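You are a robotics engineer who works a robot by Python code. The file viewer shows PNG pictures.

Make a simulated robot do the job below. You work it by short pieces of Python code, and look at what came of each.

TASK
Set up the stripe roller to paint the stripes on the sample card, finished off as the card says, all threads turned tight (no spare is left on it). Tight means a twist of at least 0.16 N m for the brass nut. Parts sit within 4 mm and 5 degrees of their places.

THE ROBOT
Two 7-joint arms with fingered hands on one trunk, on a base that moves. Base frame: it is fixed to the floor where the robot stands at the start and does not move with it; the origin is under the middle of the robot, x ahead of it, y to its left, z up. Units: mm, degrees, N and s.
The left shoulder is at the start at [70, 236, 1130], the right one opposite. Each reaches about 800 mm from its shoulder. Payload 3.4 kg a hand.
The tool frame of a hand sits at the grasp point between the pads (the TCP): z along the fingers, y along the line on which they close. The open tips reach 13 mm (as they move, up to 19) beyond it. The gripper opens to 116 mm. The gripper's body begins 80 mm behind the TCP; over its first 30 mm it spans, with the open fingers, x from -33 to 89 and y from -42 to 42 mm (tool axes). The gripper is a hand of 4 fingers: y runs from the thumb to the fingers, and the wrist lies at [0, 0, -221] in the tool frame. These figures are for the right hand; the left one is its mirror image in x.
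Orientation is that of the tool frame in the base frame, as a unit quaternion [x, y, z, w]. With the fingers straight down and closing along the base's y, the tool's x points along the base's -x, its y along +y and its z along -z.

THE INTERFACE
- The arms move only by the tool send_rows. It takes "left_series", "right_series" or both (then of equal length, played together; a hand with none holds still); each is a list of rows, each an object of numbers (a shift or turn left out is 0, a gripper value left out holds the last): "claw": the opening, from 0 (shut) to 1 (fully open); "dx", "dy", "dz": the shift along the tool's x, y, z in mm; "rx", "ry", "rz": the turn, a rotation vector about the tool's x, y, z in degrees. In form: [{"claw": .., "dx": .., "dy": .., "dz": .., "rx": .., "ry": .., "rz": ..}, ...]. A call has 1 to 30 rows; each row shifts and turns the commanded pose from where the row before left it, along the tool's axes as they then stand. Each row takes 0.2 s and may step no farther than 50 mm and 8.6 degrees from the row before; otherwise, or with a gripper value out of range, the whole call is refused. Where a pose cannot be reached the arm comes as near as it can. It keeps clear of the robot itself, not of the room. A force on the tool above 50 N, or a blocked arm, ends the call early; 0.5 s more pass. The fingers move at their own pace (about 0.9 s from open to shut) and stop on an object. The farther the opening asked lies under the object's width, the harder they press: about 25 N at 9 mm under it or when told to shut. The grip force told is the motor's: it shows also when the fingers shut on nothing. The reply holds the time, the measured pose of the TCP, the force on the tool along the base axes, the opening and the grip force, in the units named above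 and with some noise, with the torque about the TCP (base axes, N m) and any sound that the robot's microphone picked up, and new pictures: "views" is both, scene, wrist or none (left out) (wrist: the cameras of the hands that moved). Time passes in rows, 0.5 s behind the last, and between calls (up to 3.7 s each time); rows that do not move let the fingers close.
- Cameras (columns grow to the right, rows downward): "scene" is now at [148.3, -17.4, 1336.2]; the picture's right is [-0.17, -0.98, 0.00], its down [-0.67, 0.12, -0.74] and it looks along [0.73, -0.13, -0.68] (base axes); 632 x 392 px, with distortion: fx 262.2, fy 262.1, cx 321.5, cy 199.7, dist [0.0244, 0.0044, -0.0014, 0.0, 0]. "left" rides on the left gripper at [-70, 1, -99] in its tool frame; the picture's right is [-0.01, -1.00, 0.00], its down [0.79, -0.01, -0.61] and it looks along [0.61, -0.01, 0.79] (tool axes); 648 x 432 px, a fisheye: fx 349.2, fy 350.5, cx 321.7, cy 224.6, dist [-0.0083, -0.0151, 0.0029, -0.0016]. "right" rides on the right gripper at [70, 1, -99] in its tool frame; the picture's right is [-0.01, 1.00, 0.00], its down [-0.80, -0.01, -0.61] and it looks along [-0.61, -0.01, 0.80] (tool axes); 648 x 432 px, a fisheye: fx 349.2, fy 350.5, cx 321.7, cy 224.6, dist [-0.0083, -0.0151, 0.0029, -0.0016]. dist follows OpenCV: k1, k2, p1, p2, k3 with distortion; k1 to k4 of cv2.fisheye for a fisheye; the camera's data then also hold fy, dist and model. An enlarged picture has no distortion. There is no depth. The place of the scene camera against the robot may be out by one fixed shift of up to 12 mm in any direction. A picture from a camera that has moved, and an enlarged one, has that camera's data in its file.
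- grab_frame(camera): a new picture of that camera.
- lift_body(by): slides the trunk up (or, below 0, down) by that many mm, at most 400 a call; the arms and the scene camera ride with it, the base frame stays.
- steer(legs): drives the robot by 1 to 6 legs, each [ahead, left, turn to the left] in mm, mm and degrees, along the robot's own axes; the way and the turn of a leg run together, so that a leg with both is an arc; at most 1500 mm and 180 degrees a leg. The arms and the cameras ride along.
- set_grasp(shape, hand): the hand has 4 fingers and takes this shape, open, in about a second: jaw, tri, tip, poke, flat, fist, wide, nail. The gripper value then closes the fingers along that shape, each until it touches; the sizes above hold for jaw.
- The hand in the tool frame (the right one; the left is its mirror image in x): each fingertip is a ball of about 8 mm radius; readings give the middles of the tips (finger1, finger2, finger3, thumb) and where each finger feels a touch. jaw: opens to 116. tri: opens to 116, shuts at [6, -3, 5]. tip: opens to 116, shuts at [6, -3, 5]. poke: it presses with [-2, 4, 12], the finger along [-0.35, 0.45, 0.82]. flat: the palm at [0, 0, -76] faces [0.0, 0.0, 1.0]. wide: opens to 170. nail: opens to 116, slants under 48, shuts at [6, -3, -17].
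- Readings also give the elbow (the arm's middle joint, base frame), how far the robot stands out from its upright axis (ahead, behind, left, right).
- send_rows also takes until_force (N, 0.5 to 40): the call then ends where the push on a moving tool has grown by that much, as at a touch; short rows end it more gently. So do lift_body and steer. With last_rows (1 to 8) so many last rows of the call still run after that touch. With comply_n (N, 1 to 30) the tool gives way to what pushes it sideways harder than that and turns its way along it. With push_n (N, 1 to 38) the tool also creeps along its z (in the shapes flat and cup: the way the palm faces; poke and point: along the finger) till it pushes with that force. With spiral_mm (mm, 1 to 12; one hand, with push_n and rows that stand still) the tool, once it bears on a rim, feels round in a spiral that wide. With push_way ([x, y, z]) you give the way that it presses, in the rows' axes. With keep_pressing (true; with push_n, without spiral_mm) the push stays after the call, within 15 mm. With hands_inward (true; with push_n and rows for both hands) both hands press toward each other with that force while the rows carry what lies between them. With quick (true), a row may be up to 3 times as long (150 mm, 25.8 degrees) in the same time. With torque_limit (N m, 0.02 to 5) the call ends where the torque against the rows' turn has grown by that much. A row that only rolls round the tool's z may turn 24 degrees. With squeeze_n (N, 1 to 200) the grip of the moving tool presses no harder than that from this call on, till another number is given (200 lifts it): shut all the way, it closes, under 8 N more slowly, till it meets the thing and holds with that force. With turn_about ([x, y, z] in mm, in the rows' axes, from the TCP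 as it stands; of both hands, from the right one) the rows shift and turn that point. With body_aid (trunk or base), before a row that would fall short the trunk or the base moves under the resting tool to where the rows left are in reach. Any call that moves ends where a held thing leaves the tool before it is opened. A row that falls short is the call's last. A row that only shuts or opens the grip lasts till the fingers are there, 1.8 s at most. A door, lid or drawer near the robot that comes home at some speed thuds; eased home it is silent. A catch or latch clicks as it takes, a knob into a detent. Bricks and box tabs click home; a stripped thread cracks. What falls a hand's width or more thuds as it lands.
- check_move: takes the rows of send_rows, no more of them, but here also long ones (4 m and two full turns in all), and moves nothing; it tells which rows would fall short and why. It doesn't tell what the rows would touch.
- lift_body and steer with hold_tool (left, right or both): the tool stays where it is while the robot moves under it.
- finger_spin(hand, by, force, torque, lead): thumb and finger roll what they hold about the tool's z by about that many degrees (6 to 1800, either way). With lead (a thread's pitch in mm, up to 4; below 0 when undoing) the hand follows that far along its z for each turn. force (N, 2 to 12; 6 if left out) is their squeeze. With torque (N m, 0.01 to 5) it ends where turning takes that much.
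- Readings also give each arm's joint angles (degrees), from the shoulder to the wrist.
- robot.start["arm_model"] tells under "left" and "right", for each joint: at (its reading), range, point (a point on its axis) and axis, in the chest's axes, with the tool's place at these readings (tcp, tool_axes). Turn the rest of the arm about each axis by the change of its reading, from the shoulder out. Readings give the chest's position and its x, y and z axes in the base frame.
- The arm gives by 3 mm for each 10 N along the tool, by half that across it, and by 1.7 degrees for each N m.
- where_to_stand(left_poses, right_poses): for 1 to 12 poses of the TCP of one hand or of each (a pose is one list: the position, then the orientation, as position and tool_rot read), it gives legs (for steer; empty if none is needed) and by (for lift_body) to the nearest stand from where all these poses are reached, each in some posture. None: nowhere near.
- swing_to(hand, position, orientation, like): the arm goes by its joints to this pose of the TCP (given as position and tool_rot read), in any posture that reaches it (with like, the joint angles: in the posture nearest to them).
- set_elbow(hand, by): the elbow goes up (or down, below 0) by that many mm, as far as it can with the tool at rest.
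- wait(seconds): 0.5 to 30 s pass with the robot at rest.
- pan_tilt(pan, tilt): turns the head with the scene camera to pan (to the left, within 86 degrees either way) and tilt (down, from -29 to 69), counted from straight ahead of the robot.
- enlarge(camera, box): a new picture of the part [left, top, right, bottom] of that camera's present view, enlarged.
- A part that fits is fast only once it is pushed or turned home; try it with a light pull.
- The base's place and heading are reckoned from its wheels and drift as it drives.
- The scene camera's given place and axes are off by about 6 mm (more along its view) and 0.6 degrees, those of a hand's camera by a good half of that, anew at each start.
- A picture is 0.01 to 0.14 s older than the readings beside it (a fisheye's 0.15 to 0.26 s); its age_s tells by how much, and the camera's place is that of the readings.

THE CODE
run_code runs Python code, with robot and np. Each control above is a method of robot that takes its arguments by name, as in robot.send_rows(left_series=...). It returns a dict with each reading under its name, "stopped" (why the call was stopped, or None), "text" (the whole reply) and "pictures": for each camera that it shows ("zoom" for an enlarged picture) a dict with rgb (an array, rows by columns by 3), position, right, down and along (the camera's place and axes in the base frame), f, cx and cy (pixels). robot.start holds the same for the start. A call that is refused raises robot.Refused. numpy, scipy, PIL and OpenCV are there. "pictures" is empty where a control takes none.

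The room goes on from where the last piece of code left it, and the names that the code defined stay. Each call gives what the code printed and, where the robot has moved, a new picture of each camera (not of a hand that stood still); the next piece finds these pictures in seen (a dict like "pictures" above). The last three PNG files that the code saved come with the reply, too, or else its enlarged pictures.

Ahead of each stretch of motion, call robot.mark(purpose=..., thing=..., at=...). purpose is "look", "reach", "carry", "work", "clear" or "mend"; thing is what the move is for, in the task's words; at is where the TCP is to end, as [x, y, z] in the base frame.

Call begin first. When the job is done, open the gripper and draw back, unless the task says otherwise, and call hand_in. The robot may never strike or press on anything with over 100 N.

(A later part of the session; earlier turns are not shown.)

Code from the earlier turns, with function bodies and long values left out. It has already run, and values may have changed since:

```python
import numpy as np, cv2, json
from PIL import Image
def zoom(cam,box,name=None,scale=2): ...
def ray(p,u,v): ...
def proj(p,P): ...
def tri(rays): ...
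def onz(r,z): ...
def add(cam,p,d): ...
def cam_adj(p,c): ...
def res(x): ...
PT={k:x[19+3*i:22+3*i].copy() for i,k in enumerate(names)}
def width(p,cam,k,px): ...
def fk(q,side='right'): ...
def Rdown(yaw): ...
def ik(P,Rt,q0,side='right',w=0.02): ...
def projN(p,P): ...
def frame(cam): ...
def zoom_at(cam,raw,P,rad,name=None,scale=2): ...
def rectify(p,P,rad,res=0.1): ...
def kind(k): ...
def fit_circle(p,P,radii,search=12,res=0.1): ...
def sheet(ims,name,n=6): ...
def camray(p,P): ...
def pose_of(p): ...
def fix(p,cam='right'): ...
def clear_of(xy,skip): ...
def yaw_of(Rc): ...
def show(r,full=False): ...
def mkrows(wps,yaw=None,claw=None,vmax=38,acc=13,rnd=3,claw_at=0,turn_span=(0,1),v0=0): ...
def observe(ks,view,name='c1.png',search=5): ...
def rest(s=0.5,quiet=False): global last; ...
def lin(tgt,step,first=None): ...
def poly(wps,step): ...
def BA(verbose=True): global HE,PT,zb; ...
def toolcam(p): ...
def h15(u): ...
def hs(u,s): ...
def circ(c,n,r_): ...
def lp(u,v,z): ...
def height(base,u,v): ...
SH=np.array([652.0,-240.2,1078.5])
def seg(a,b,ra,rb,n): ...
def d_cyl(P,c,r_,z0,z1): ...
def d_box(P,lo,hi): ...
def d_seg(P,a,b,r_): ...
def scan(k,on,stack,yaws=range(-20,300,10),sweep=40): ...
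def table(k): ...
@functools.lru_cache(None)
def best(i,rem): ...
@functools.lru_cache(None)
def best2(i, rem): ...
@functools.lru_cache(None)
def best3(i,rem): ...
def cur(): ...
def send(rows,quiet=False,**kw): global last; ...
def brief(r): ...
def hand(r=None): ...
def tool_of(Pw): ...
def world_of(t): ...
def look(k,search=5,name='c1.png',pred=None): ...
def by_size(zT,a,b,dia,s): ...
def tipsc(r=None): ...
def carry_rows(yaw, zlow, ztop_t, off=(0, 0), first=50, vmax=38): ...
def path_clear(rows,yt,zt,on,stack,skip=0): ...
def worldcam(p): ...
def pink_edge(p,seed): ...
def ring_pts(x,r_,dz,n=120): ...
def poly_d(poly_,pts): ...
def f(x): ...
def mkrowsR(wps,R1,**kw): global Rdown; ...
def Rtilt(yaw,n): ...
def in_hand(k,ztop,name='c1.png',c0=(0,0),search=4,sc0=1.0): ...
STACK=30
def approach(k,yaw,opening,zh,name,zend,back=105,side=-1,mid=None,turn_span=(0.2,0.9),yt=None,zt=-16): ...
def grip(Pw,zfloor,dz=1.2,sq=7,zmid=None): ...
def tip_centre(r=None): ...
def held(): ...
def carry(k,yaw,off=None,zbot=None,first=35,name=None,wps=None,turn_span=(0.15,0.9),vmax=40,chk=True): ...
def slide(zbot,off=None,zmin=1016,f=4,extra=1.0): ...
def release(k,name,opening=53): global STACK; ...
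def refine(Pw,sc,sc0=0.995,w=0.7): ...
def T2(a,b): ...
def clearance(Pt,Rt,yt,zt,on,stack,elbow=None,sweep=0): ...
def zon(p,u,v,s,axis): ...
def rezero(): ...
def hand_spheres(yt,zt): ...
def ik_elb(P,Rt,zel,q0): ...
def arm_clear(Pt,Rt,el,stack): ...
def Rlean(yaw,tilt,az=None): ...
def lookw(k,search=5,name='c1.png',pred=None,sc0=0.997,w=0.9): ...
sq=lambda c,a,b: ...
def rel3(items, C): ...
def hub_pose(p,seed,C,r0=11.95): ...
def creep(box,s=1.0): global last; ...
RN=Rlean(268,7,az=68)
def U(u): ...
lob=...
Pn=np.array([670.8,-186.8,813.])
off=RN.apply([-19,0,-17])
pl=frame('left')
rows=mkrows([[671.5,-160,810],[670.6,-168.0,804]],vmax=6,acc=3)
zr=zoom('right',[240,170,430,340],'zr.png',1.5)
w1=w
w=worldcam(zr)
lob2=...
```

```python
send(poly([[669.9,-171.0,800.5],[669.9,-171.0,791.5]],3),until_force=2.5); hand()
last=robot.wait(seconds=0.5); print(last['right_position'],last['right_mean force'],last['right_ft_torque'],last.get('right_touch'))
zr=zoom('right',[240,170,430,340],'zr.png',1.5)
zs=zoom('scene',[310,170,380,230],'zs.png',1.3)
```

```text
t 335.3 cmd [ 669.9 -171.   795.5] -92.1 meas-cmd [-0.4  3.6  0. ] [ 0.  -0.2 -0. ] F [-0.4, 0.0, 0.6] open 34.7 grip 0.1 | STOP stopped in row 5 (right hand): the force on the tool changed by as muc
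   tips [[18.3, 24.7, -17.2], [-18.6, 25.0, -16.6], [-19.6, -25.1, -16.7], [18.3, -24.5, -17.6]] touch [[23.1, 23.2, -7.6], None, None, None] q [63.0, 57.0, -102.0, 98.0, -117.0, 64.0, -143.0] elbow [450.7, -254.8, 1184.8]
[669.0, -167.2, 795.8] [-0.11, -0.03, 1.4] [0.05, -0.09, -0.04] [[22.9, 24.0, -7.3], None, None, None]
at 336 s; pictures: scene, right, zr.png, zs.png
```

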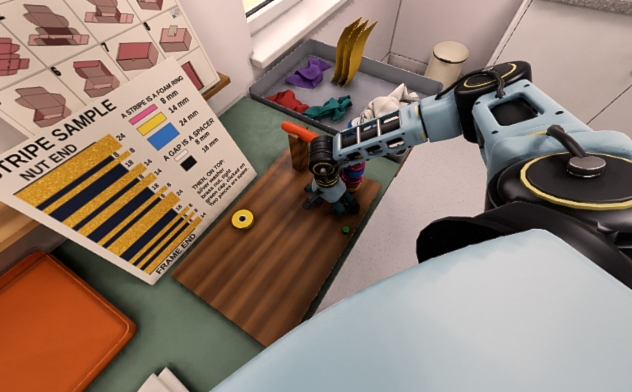

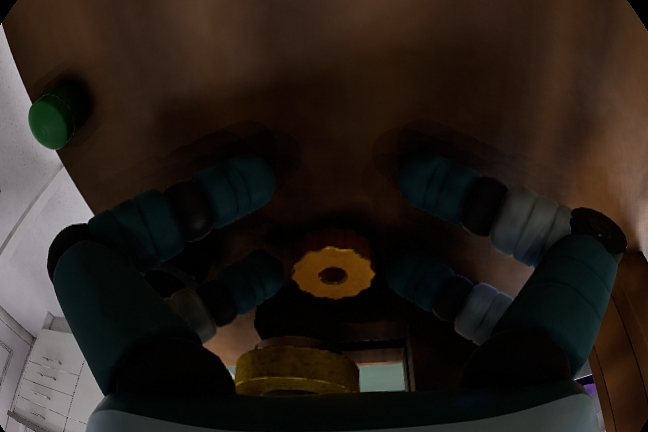

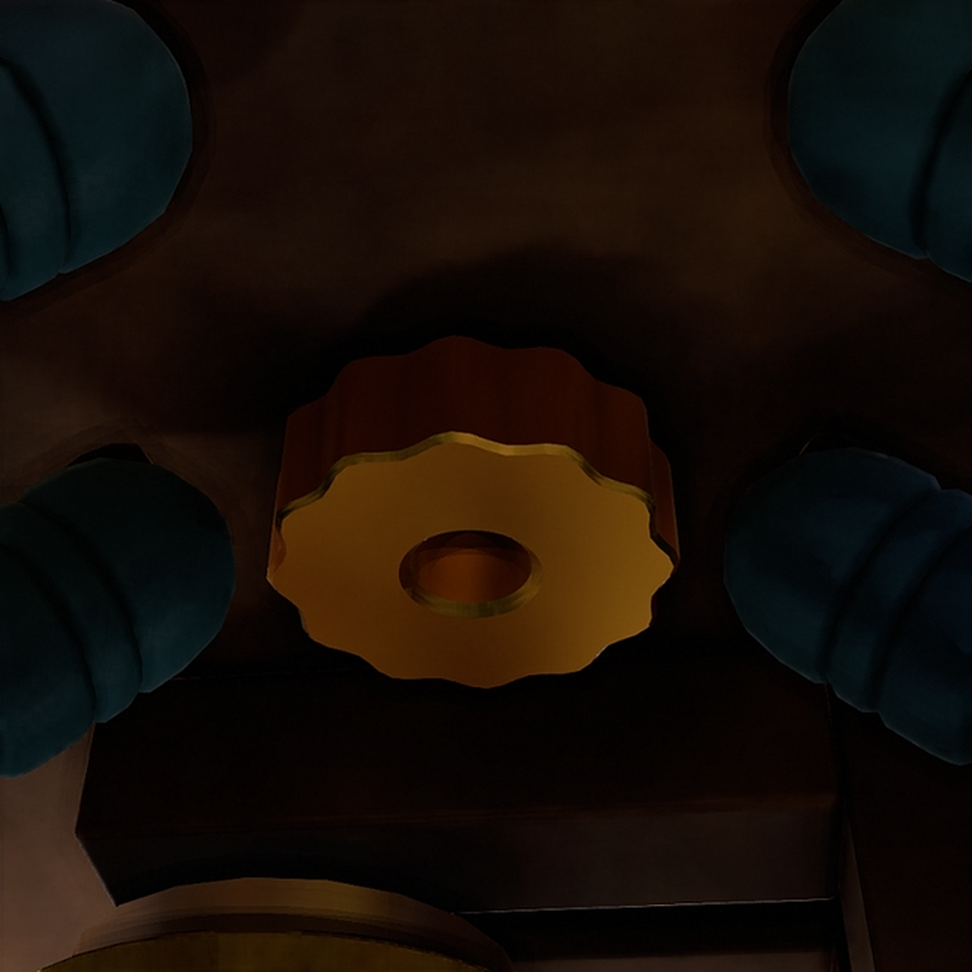

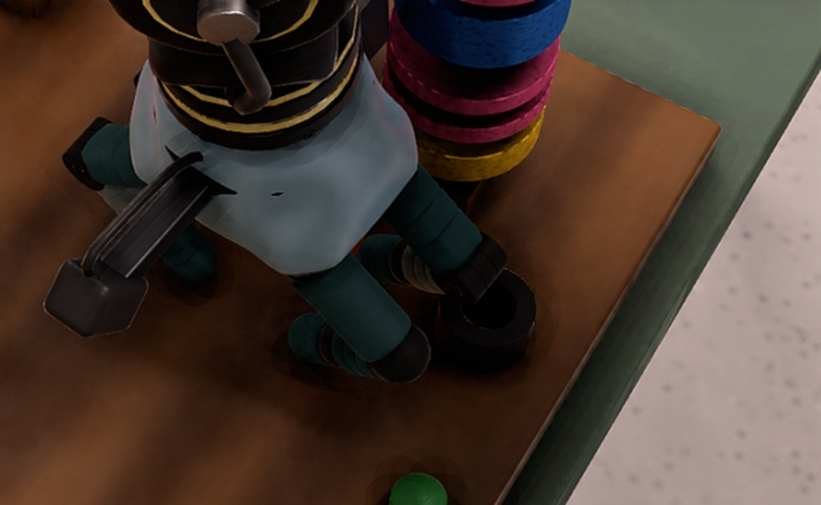

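```python
send([dict(claw=0),{},{},{}],squeeze_n=7); hand()
zr=zoom('right',[240,170,430,340],'zr.png',1.5)
```

```text
t 341.6 cmd [ 669.9 -171.   795.5] -92.1 meas-cmd [-0.8  3.5  0. ] [-0.  -0.2 -0. ] F [0.12, 0.05, 0.35] open 5.9 grip 7.2 
   tips [[18.5, 6.4, -17.4], [-19.5, 20.1, -17.0], [-19.3, -20.4, -17.9], [19.2, -5.0, -18.0]] touch [None, [-18.4, 13.6, -16.9], [-18.9, -14.8, -16.5], None] q [63.0, 57.0, -102.0, 98.0, -117.0, 64.0, -143.0] elbow [445.7, -257.0, 1181.4]
at 342 s; pictures: scene, right, zr.png
```

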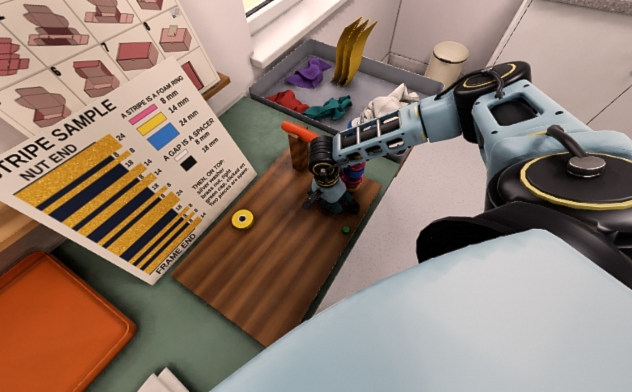

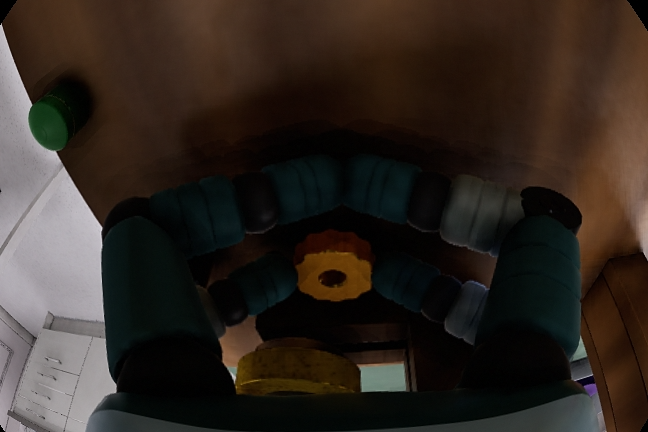

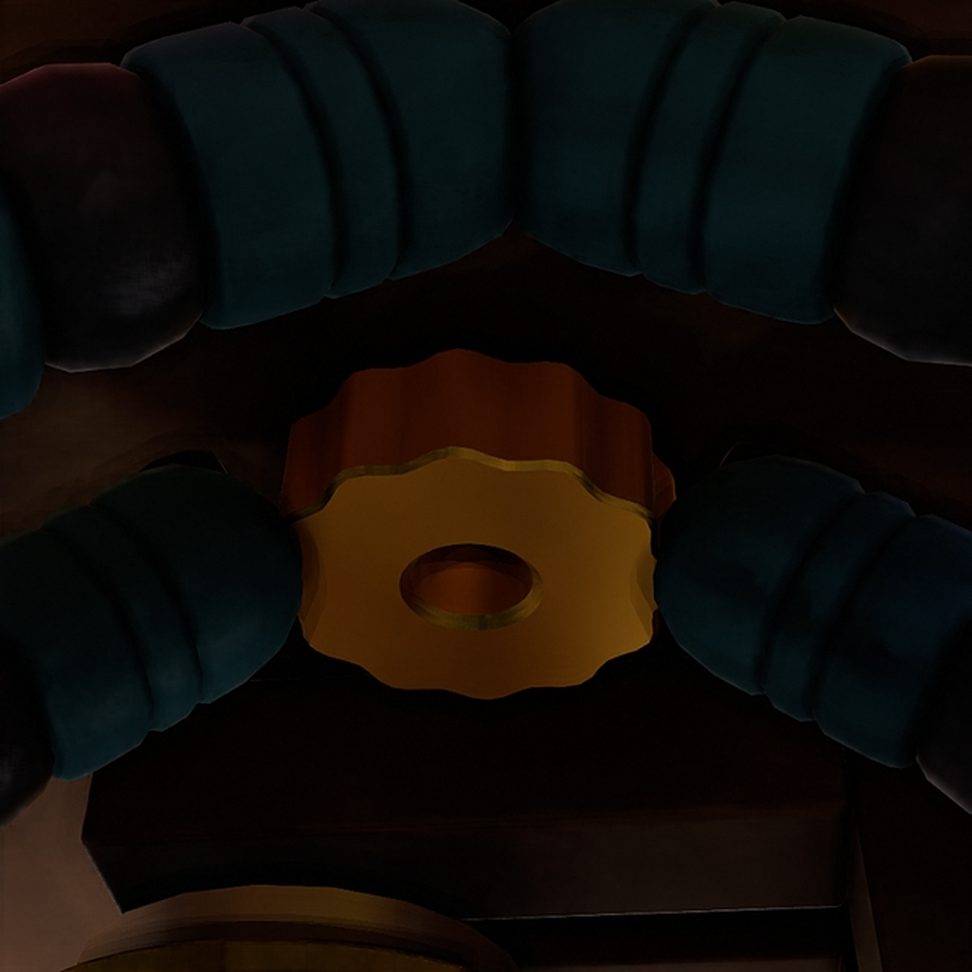

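```python
P0,_=cur(); Pd=P0+[8,55,0.3]
robot.mark(purpose='carry',thing='brass nut',at=Pd.round(1).tolist())
rows=mkrows([Pd],vmax=10,acc=3.5); print(len(rows))
send(rows+[{}]); hand()
zr=zoom('right',[240,170,430,340],'zr.png',1.5)
zs=zoom('scene',[295,165,375,235],'zs.png',1.3)
```

```text
9
t 344.1 cmd [ 677.9 -116.   795.8] -92.1 meas-cmd [-0.7  3.2  0.7] [-0.  -0.2 -0. ] F [-1.0, 0.0, 1.4] open 4.7 grip 7.0 
   tips [[18.5, 6.4, -17.4], [-19.2, 16.6, -18.9], [-19.4, -17.8, -18.7], [19.2, -5.0, -18.0]] touch [None, [-21.1, 11.0, -17.6], [-22.7, -16.0, -10.6], None] q [63.0, 51.0, -102.0, 100.0, -119.0, 68.0, -135.0] elbow [471.5, -242.5, 1172.2]
at 344 s; pictures: scene, right, zr.png, zs.png
```

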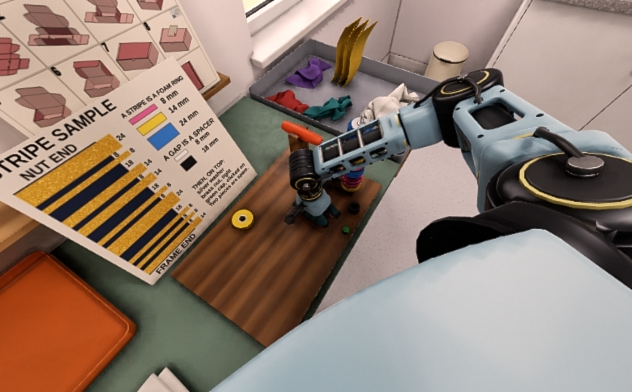

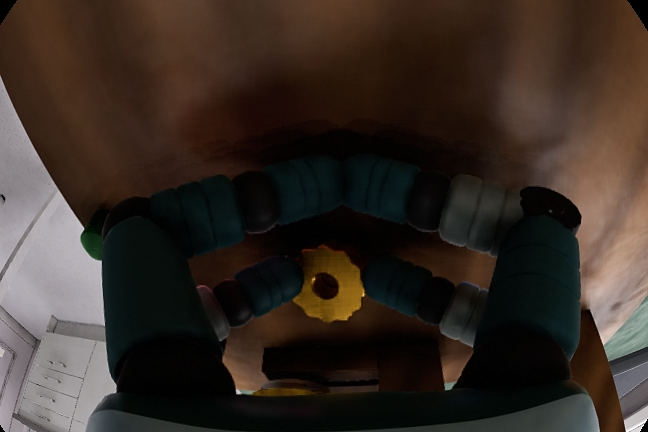

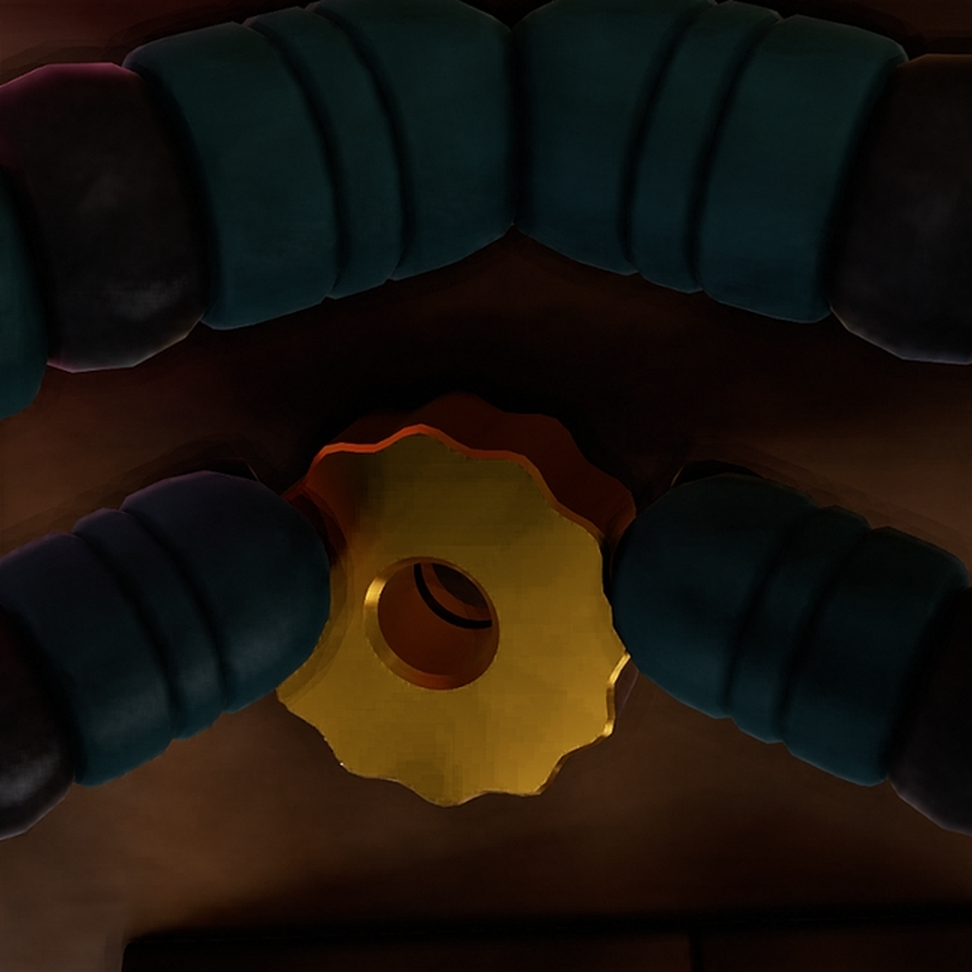

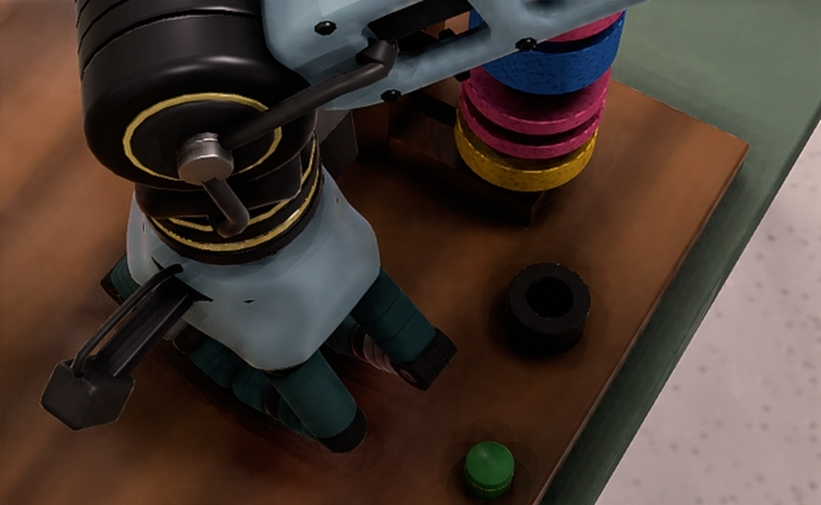

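```python
robot.mark(purpose='reach',thing='brass nut',at=[678.0,-134.0,793.0])
send([dict(claw=42/116,dz=-1.2),{},{}]); hand()
zr=zoom('right',[240,170,430,340],'zr.png',1.5)
```

```text
t 345.2 cmd [ 678.  -115.9  797. ] -92.1 meas-cmd [0.1 2.6 1.4] [ 0.  -0.1 -0. ] F [-0.04, 0.09, 1.03] open 41.3 grip 0.1 
   tips [[19.2, 26.3, -15.8], [-18.6, 27.1, -15.2], [-19.3, -26.1, -15.0], [19.7, -27.3, -15.2]] touch [[23.3, 26.0, -6.6], None, None, None] q [63.0, 51.0, -102.0, 100.0, -119.0, 68.0, -135.0] elbow [470.7, -242.7, 1175.1]
at 345 s; pictures: scene, right, zr.png
```

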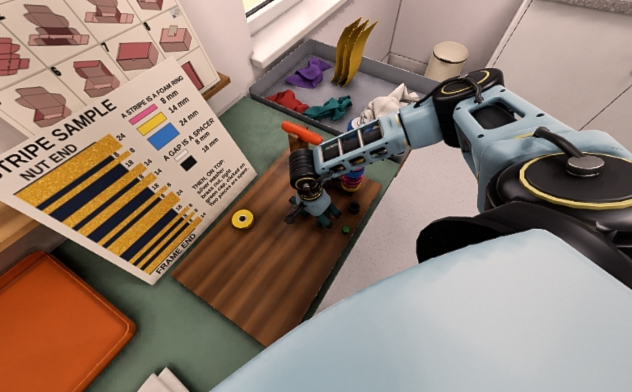

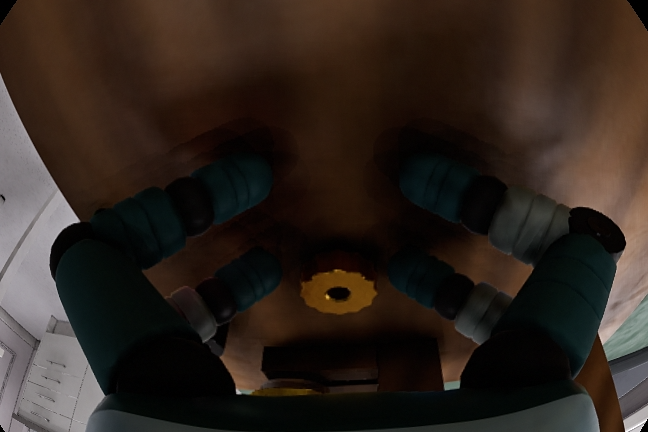

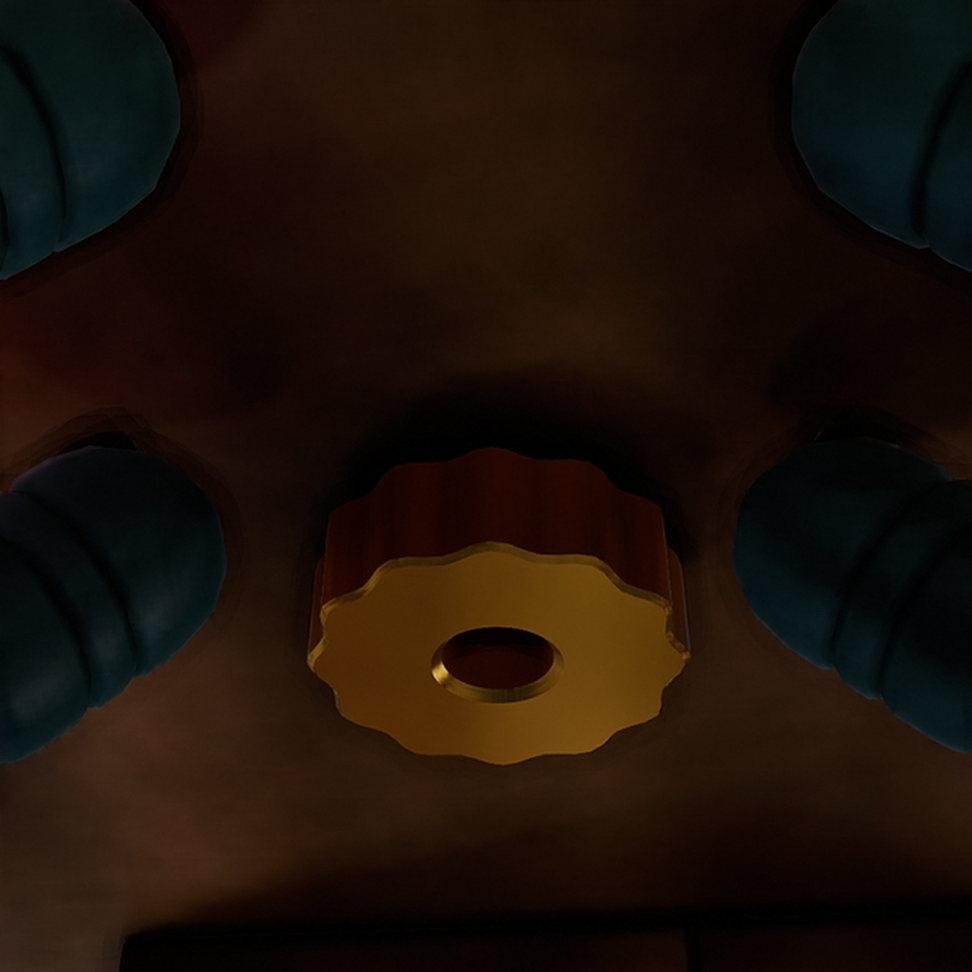

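```python
w=worldcam(zr)
lob3=[(492,541),(592,556),(668,600),(690,656),(660,712),(592,750),(504,765),(414,754),(340,716),(307,662),(322,606),(392,560)]
for zt in (812,814,815,816):
    c=onz(ray(w,U(498),U(664)),zt)
    L=np.array([onz(ray(w,U(a),U(b)),zt) for a,b in lob3]); cc=L.mean(0)
    ph=np.degrees(np.angle(np.exp(12j*np.arctan2(*(L-cc)[:,[1,0]].T)).mean()))/12
    print(zt,c.round(1),cc.round(1),np.linalg.norm(L-cc,axis=1).mean().round(2),'lobe az',ph.round(1))
Pn=onz(ray(w,U(498),U(664)),814.3)
for yaw in (268,270,255,240):
    Pt=np.array([Pn[0],Pn[1],792.])
    print(yaw,clearance(Pt,Rdown(yaw),27,-15,['Kd','cap'],STACK,sweep=290),arm_clear(Pt,Rdown(yaw),np.array([455,-255,1180.]),STACK))
```

```text
812 [ 679.1 -150.   812. ] [ 679.  -149.6  812. ] 15.33 lobe az 1.5
814 [ 679.1 -147.   814. ] [ 679.  -146.6  814. ] 14.93 lobe az 1.5
815 [ 679.1 -145.6  815. ] [ 679.1 -145.2  815. ] 14.72 lobe az 1.5
816 [ 679.2 -144.1  816. ] [ 679.1 -143.7  816. ] 14.52 lobe az 1.5
268 (4.019590114449315, 'Kd') [17.7, 2.1]
270 (2.9716971065047115, 'Kd') [17.7, 2.1]
255 (12.463222153280611, 'stack') [17.7, 2.1]
240 (1.3866125841768167, 'mid') [17.7, 2.1]
at 345 s; pictures: none, as the robot has not moved
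```

```python
Pn=np.array([679.1,-145.3,815.])
robot.mark(purpose='reach',thing='brass nut',at=[679.1,-145.3,792.0])
rows=mkrows([[678.4,-126,799.5],[Pn[0],Pn[1],796.0]],yaw=256.5,vmax=7,acc=2.5); print(len(rows),path_clear(rows,27,-15,['Kd','cap'],STACK))
rows+= [dict(claw=26/116),{}]
send(rows,until_force=4); hand()
zr=zoom('right',[240,130,430,300],'zr.png',1.5)
zl=zoom('left',[520,80,648,240],'zl.png',1.3)
```

```text
7 (13.7, 'stack', [679.0, -145.0, 796.0])
t 348.5 cmd [ 679.1 -145.3  796. ] -103.5 meas-cmd [-0.8  1.9 -1.5] [ 0.1 -0.1  0. ] F [0.07, 0.08, -0.2] open 25.9 grip 0.0 
   tips [[18.3, 20.3, -17.1], [-18.2, 20.8, -17.7], [-19.0, -20.9, -17.4], [18.8, -20.4, -17.1]] touch None q [61.0, 57.0, -99.0, 98.0, -113.0, 60.0, -134.0] elbow [443.3, -254.7, 1177.4]
at 349 s; pictures: scene, right, zr.png, zl.png
```

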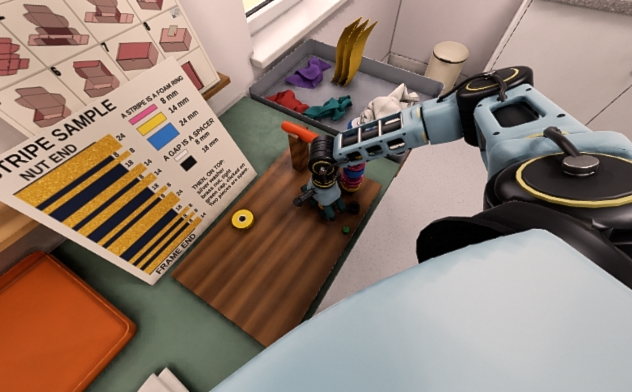

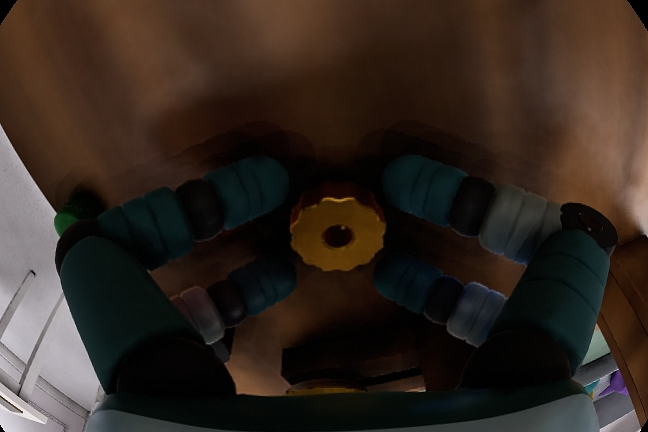

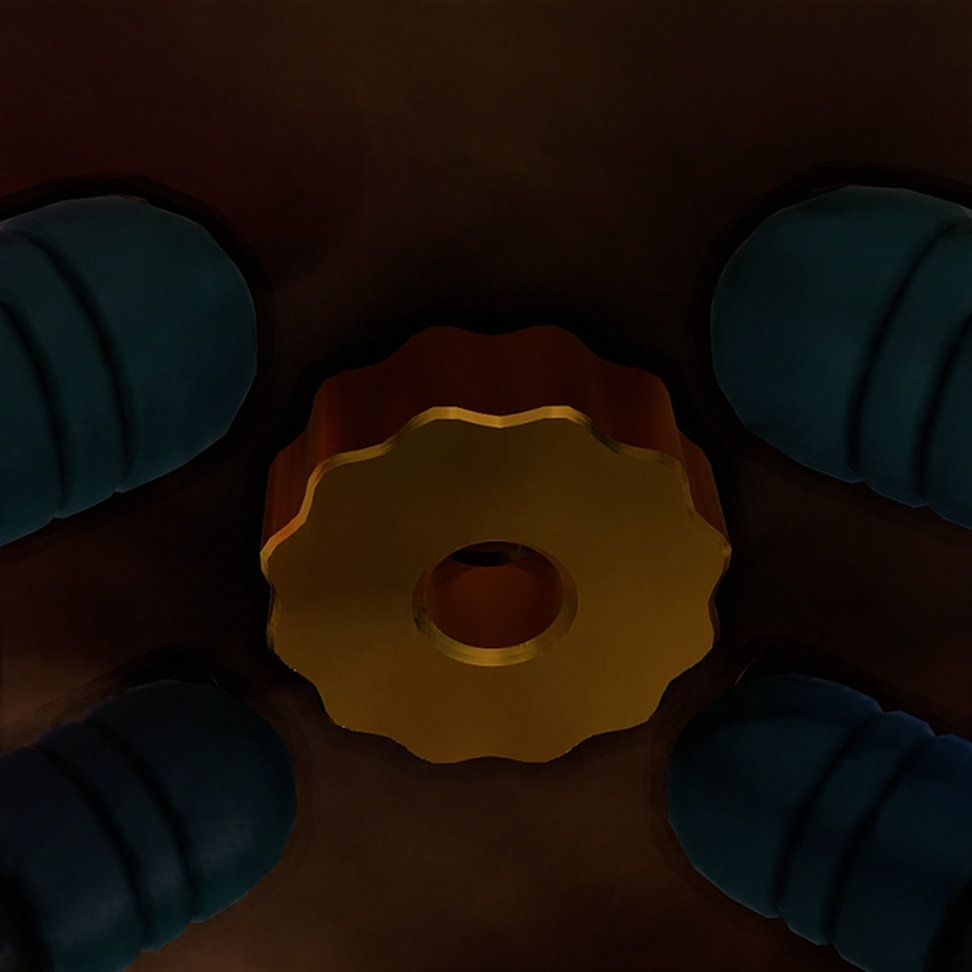

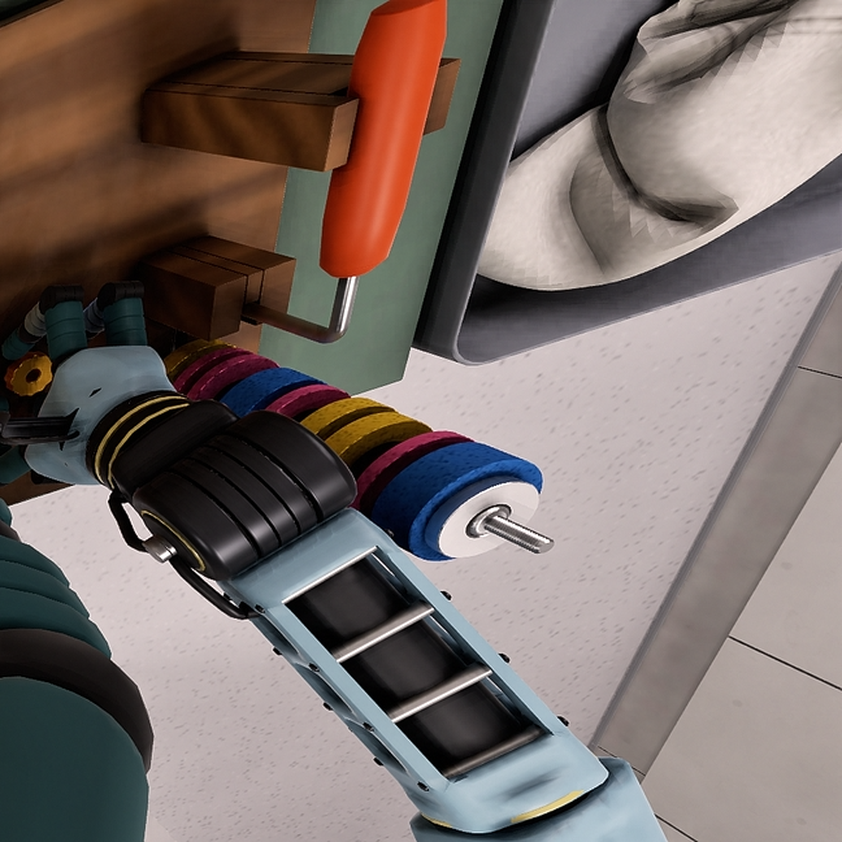

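```python
w3=w; w=worldcam(zr)
lob4=[(445,406),(558,405),(672,459),(731,550),(712,648),(650,724),(552,761),(440,762),(340,729),(270,647),(261,555),(326,462)]
for zt in (812,814,815,816,818):
    c=onz(ray(w,U(495),U(603)),zt)
    L=np.array([onz(ray(w,U(a),U(b)),zt) for a,b in lob4]); cc=L.mean(0)
    L3=np.array([onz(ray(w3,U(a),U(b)),zt) for a,b in lob3]); c3=L3.mean(0)
    print(zt,c.round(1),cc.round(1),np.linalg.norm(L-cc,axis=1).mean().round(2),'| before',c3.round(1),np.linalg.norm(L3-c3,axis=1).mean().round(2),'tool',cur()[1].inv().apply(cc-cur()[0]).round(1))
zt=814
for top,bot in (((445,406),(445,325)),((558,405),(548,325))):
    T=onz(ray(w,U(top[0]),U(top[1])),zt); o,d=ray(w,U(bot[0]),U(bot[1]))
    t=((T-o)[:2]@d[:2])/(d[:2]@d[:2]); print('   bottom z',(o+t*d)[2].round(1))
zl2=zoom('left',[505,135,555,175],'zl.png',1.3)
```

```text
812 [ 679.  -148.3  812. ] [ 679.1 -148.1  812. ] 15.29 | before [ 679.  -149.6  812. ] 15.33 tool [ -2.7   0.7 -16. ]
814 [ 679.3 -146.6  814. ] [ 679.4 -146.5  814. ] 14.93 | before [ 679.  -146.6  814. ] 14.93 tool [ -1.1   0.6 -18. ]
815 [ 679.4 -145.8  815. ] [ 679.6 -145.6  815. ] 14.74 | before [ 679.1 -145.2  815. ] 14.72 tool [ -0.2   0.5 -19. ]
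816 [ 679.6 -145.   816. ] [ 679.7 -144.8  816. ] 14.56 | before [ 679.1 -143.7  816. ] 14.52 tool [  0.6   0.5 -20. ]
818 [ 679.9 -143.3  818. ] [ 680.  -143.1  818. ] 14.19 | before [ 679.1 -140.8  818. ] 14.12 tool [  2.3   0.4 -22. ]
   bottom z 804.9
   bottom z 805.0
at 349 s; pictures: zl.png
```

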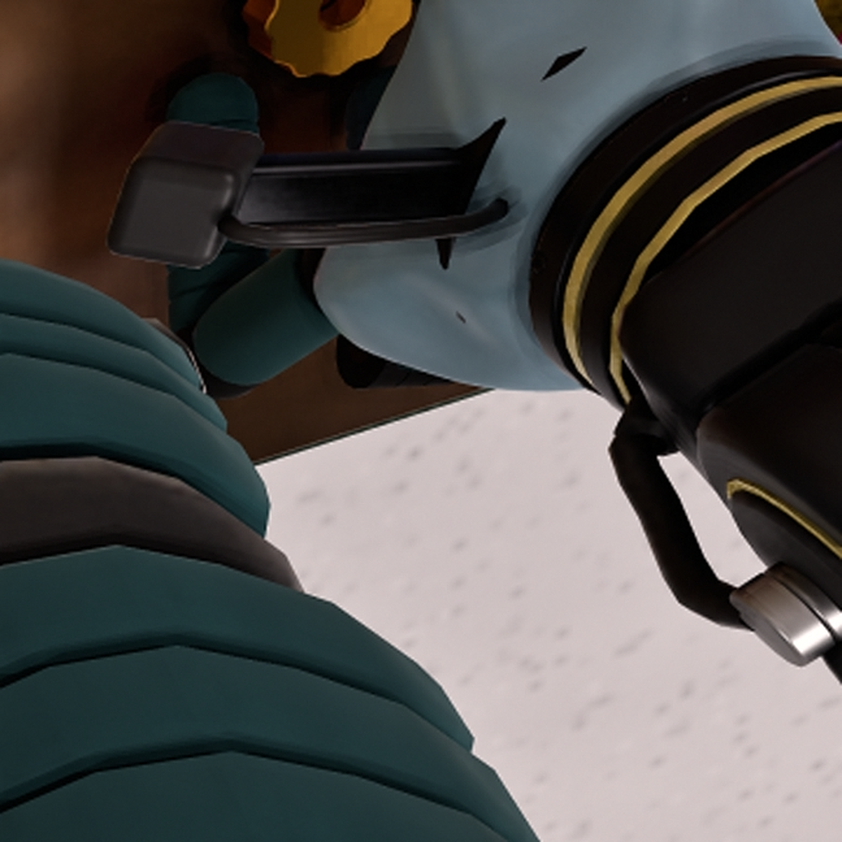

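```python
send(poly([[679.4,-146.4,794.0],[679.4,-146.4,788.0]],2),until_force=2.5); hand()
if last['stopped']:
    send([dict(claw=0),{},{}],squeeze_n=10); hand()
    print(last['text'][last['text'].find('right_position'):][:600])
zr=zoom('right',[240,130,430,300],'zr.png',1.5)
```

```text
t 350.1 cmd [ 679.4 -146.4  792.4] -103.5 meas-cmd [-1.2  0.5  0. ] [ 0.1 -0.1  0. ] F [-0.3, -0.2, -0.4] open 25.6 grip 0.0 | STOP stopped in row 5 (right hand): the force on the tool changed by as muc
   tips [[18.3, 20.3, -17.1], [-18.2, 20.8, -17.7], [-19.0, -20.9, -17.4], [18.8, -20.4, -17.1]] touch None q [60.0, 57.0, -99.0, 98.0, -113.0, 60.0, -135.0] elbow [442.1, -256.5, 1177.0]
t 351.8 cmd [ 679.4 -146.4  792.4] -103.5 meas-cmd [-1.4  0.6 -0.1] [ 0.1 -0.1  0. ] F [0.11, 0.01, 0.33] open 0.3 grip 9.7 
   tips [[18.8, 8.5, -17.9], [-18.7, 7.0, -18.5], [-18.8, -8.3, -18.7], [18.7, -5.5, -18.0]] touch [[14.2, 5.4, -17.7], [-13.9, 5.1, -19.0], [-14.2, -4.7, -19.0], [14.1, -4.1, -18.1]] q [60.0, 57.0, -99.0, 98.0, -113.0, 60.0, -135.0] elbow [442.1, -256.5, 1177.0]
right_position: [678.0, -145.8, 792.3]
right_tool_rot: [0.785, 0.619, 0.001, 0.0]
right_wrist_force: [0.1, 0.2, -0.7]
right_mean force: [0.11, 0.01, 0.33]
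right_ft_torque: [0.02, 0.01, 0.0]
right_opening: 0.3
right_grasp_force: 9.7
right_shape: nail
right_fingertips: [[18.8, 8.5, -17.9], [-18.7, 7.0, -18.5], [-18.8, -8.3, -18.7], [18.7, -5.5, -18.0]]
right_touch: [[14.2, 5.4, -17.7], [-13.9, 5.1, -19.0], [-14.2, -4.7, -19.0], [14.1, -4.1, -18.1]]
right_joint angles: [60.4, 57.2, -99.0, 97.6, -113.4, 59.5, -134.8]
right_elbow: [442.1, -256.5, 1177.0]
right joints allow a turn about the tool's z
at 352 s; pictures: scene, right, zr.png
```

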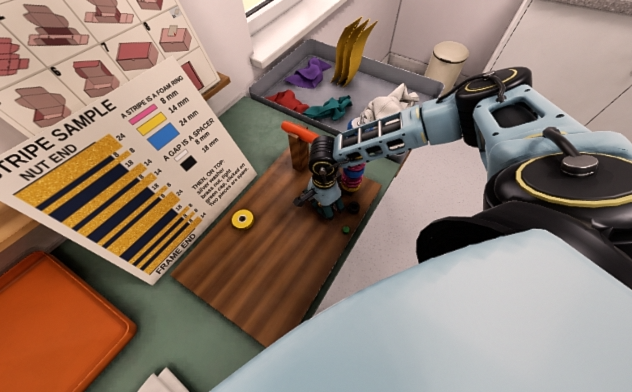

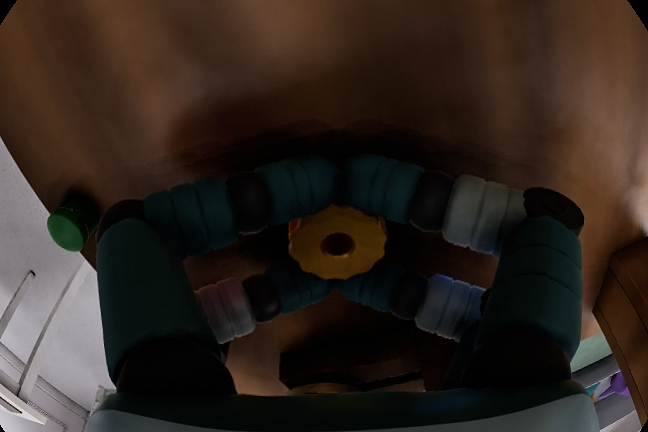

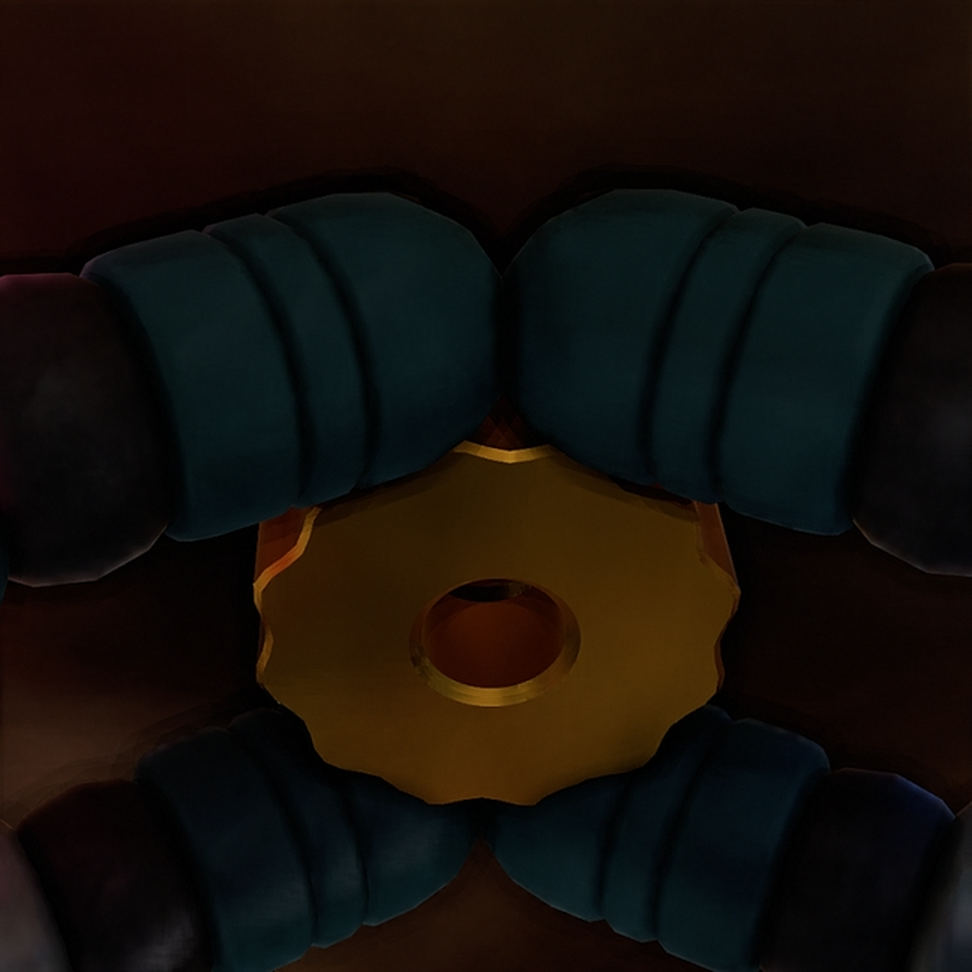

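```python
robot.mark(purpose='carry',thing='brass nut',at=[652.8,-241.5,1070.0])
pA=zoom('right',[280,190,400,300])
send(poly([[679.6,-145.6,796],[680.5,-143,806]],6)+[{}]); hand()
pB=zoom('right',[280,190,400,300],'zr.png',1.2)
def shift(pA,pB,sl=(slice(230,430),slice(224,424))):
    a=cv2.cvtColor(pA['rgb'],cv2.COLOR_RGB2GRAY).astype(np.float32)[sl]; b=cv2.cvtColor(pB['rgb'],cv2.COLOR_RGB2GRAY).astype(np.float32)[sl]
    return np.array(cv2.phaseCorrelate(a,b,cv2.createHanningWindow(a.shape[::-1],cv2.CV_32F))[0])/(pB['f']/105)
print('shift mm',shift(pA,pB).round(2), pB['rgb'].shape)
```

```text
t 353.0 cmd [ 680.5 -143.   806. ] -103.5 meas-cmd [-1.3  2.1 -1.9] [ 0.1 -0.1  0. ] F [-1.1, 0.5, -0.1] open 0.3 grip 9.6 
   tips [[18.8, 8.5, -17.9], [-18.7, 7.0, -18.5], [-18.8, -8.3, -18.7], [18.7, -5.5, -18.0]] touch [[14.2, 4.8, -18.0], [-13.9, 5.7, -19.6], [-14.4, -5.1, -17.6], [14.7, -4.2, -18.0]] q [62.0, 58.0, -98.0, 100.0, -113.0, 61.0, -134.0] elbow [441.4, -255.4, 1182.2]
shift mm [-0.15  0.2 ] (648, 648, 3)
at 353 s; pictures: scene, right, zr.png
```

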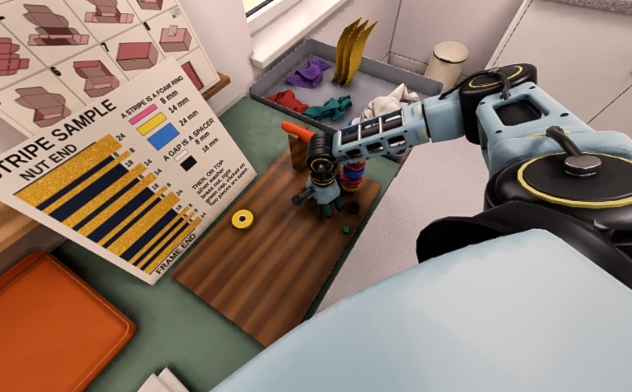

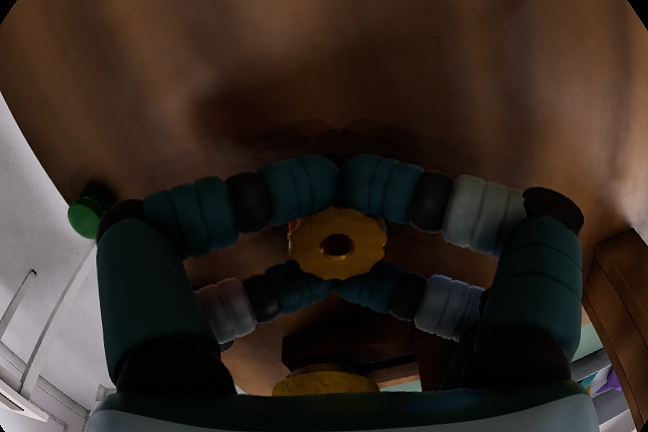

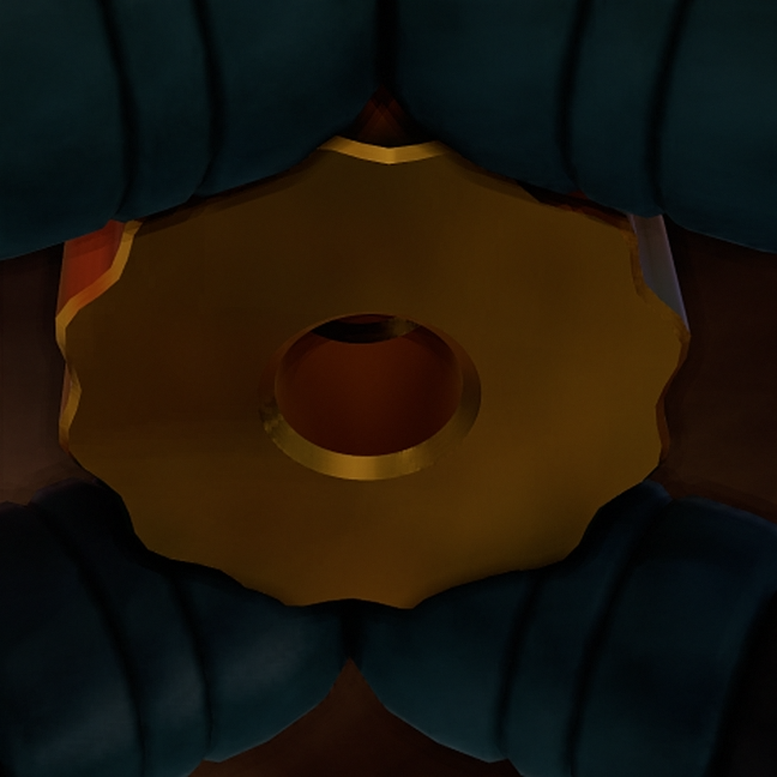

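```python
last=robot.wait(seconds=1.0); pC=zoom('right',[280,190,400,300]); print('shift mm',shift(pB,pC).round(2),last['right_mean force'])
rows=mkrows([[686,-126,880],[682,-130,1105],[652.8,-241.5,1135],[652.8,-241.5,1122]],vmax=30,acc=9)
print(len(rows),path_clear(rows,8,-18,['Kd','cap'],STACK))
print(robot.check_move(right_series=rows)['text'][:400])
```

```text
shift mm [-0. -0.] [-0.08, -0.19, -0.24]
17 (16.8, 'stack', [681.0, -143.0, 808.0])
every row is in reach
right fingertips at the last pose, as now bent (base frame): [[663.0, -223.0, 1140.0], [653.0, -260.0, 1141.0], [638.0, -256.0, 1140.0], [649.0, -220.0, 1140.0]]
at 354 s; pictures: scene, 513_zoom.png
```

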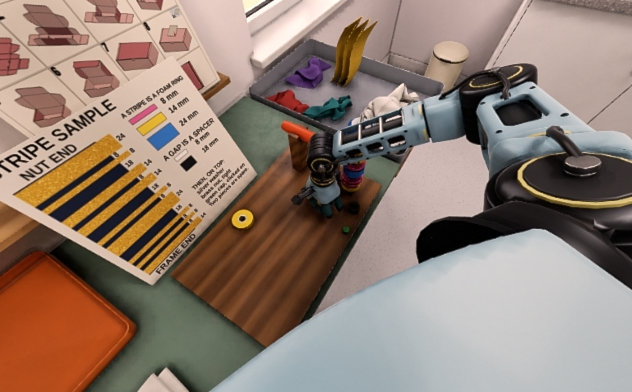

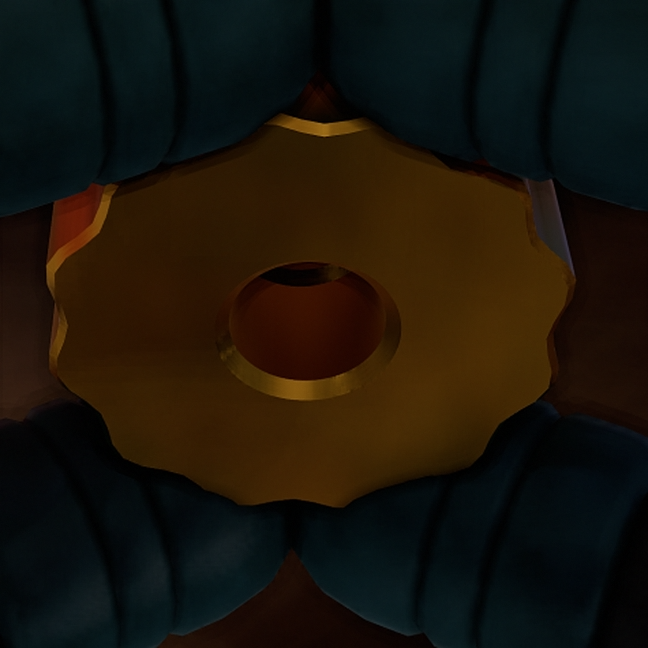

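```python
send(rows+[{},{}]); hand()
pC=zoom('right',[280,190,400,300]); print('shift mm',shift(pB,pC).round(2))
zr=zoom('right',[260,70,420,230],'zr.png',1.3)
zs=zoom('scene',[325,60,395,145],'zs.png',1.3)
zl=zoom('left',[590,140,648,225],'zl.png',1.3)
```

```text
t 358.3 cmd [ 652.8 -241.5 1122. ] -103.5 meas-cmd [-1.   0.9 -0.7] [ 0.1 -0.1  0. ] F [0.01, -0.03, -0.47] open 0.3 grip 10.4 
   tips [[19.2, 8.5, -18.3], [-18.7, 7.0, -18.5], [-18.8, -8.3, -18.7], [18.7, -5.5, -18.0]] touch [[14.3, 5.6, -19.7], [-13.9, 4.6, -19.0], [-14.3, -4.5, -17.7], [13.6, -4.1, -18.9]] q [90.0, 81.0, -76.0, 111.0, -85.0, 103.0, -152.0] elbow [357.5, -282.1, 1274.3]
shift mm [0.07 0.11]
at 358 s; pictures: scene, right, zr.png, zs.png, zl.png
```

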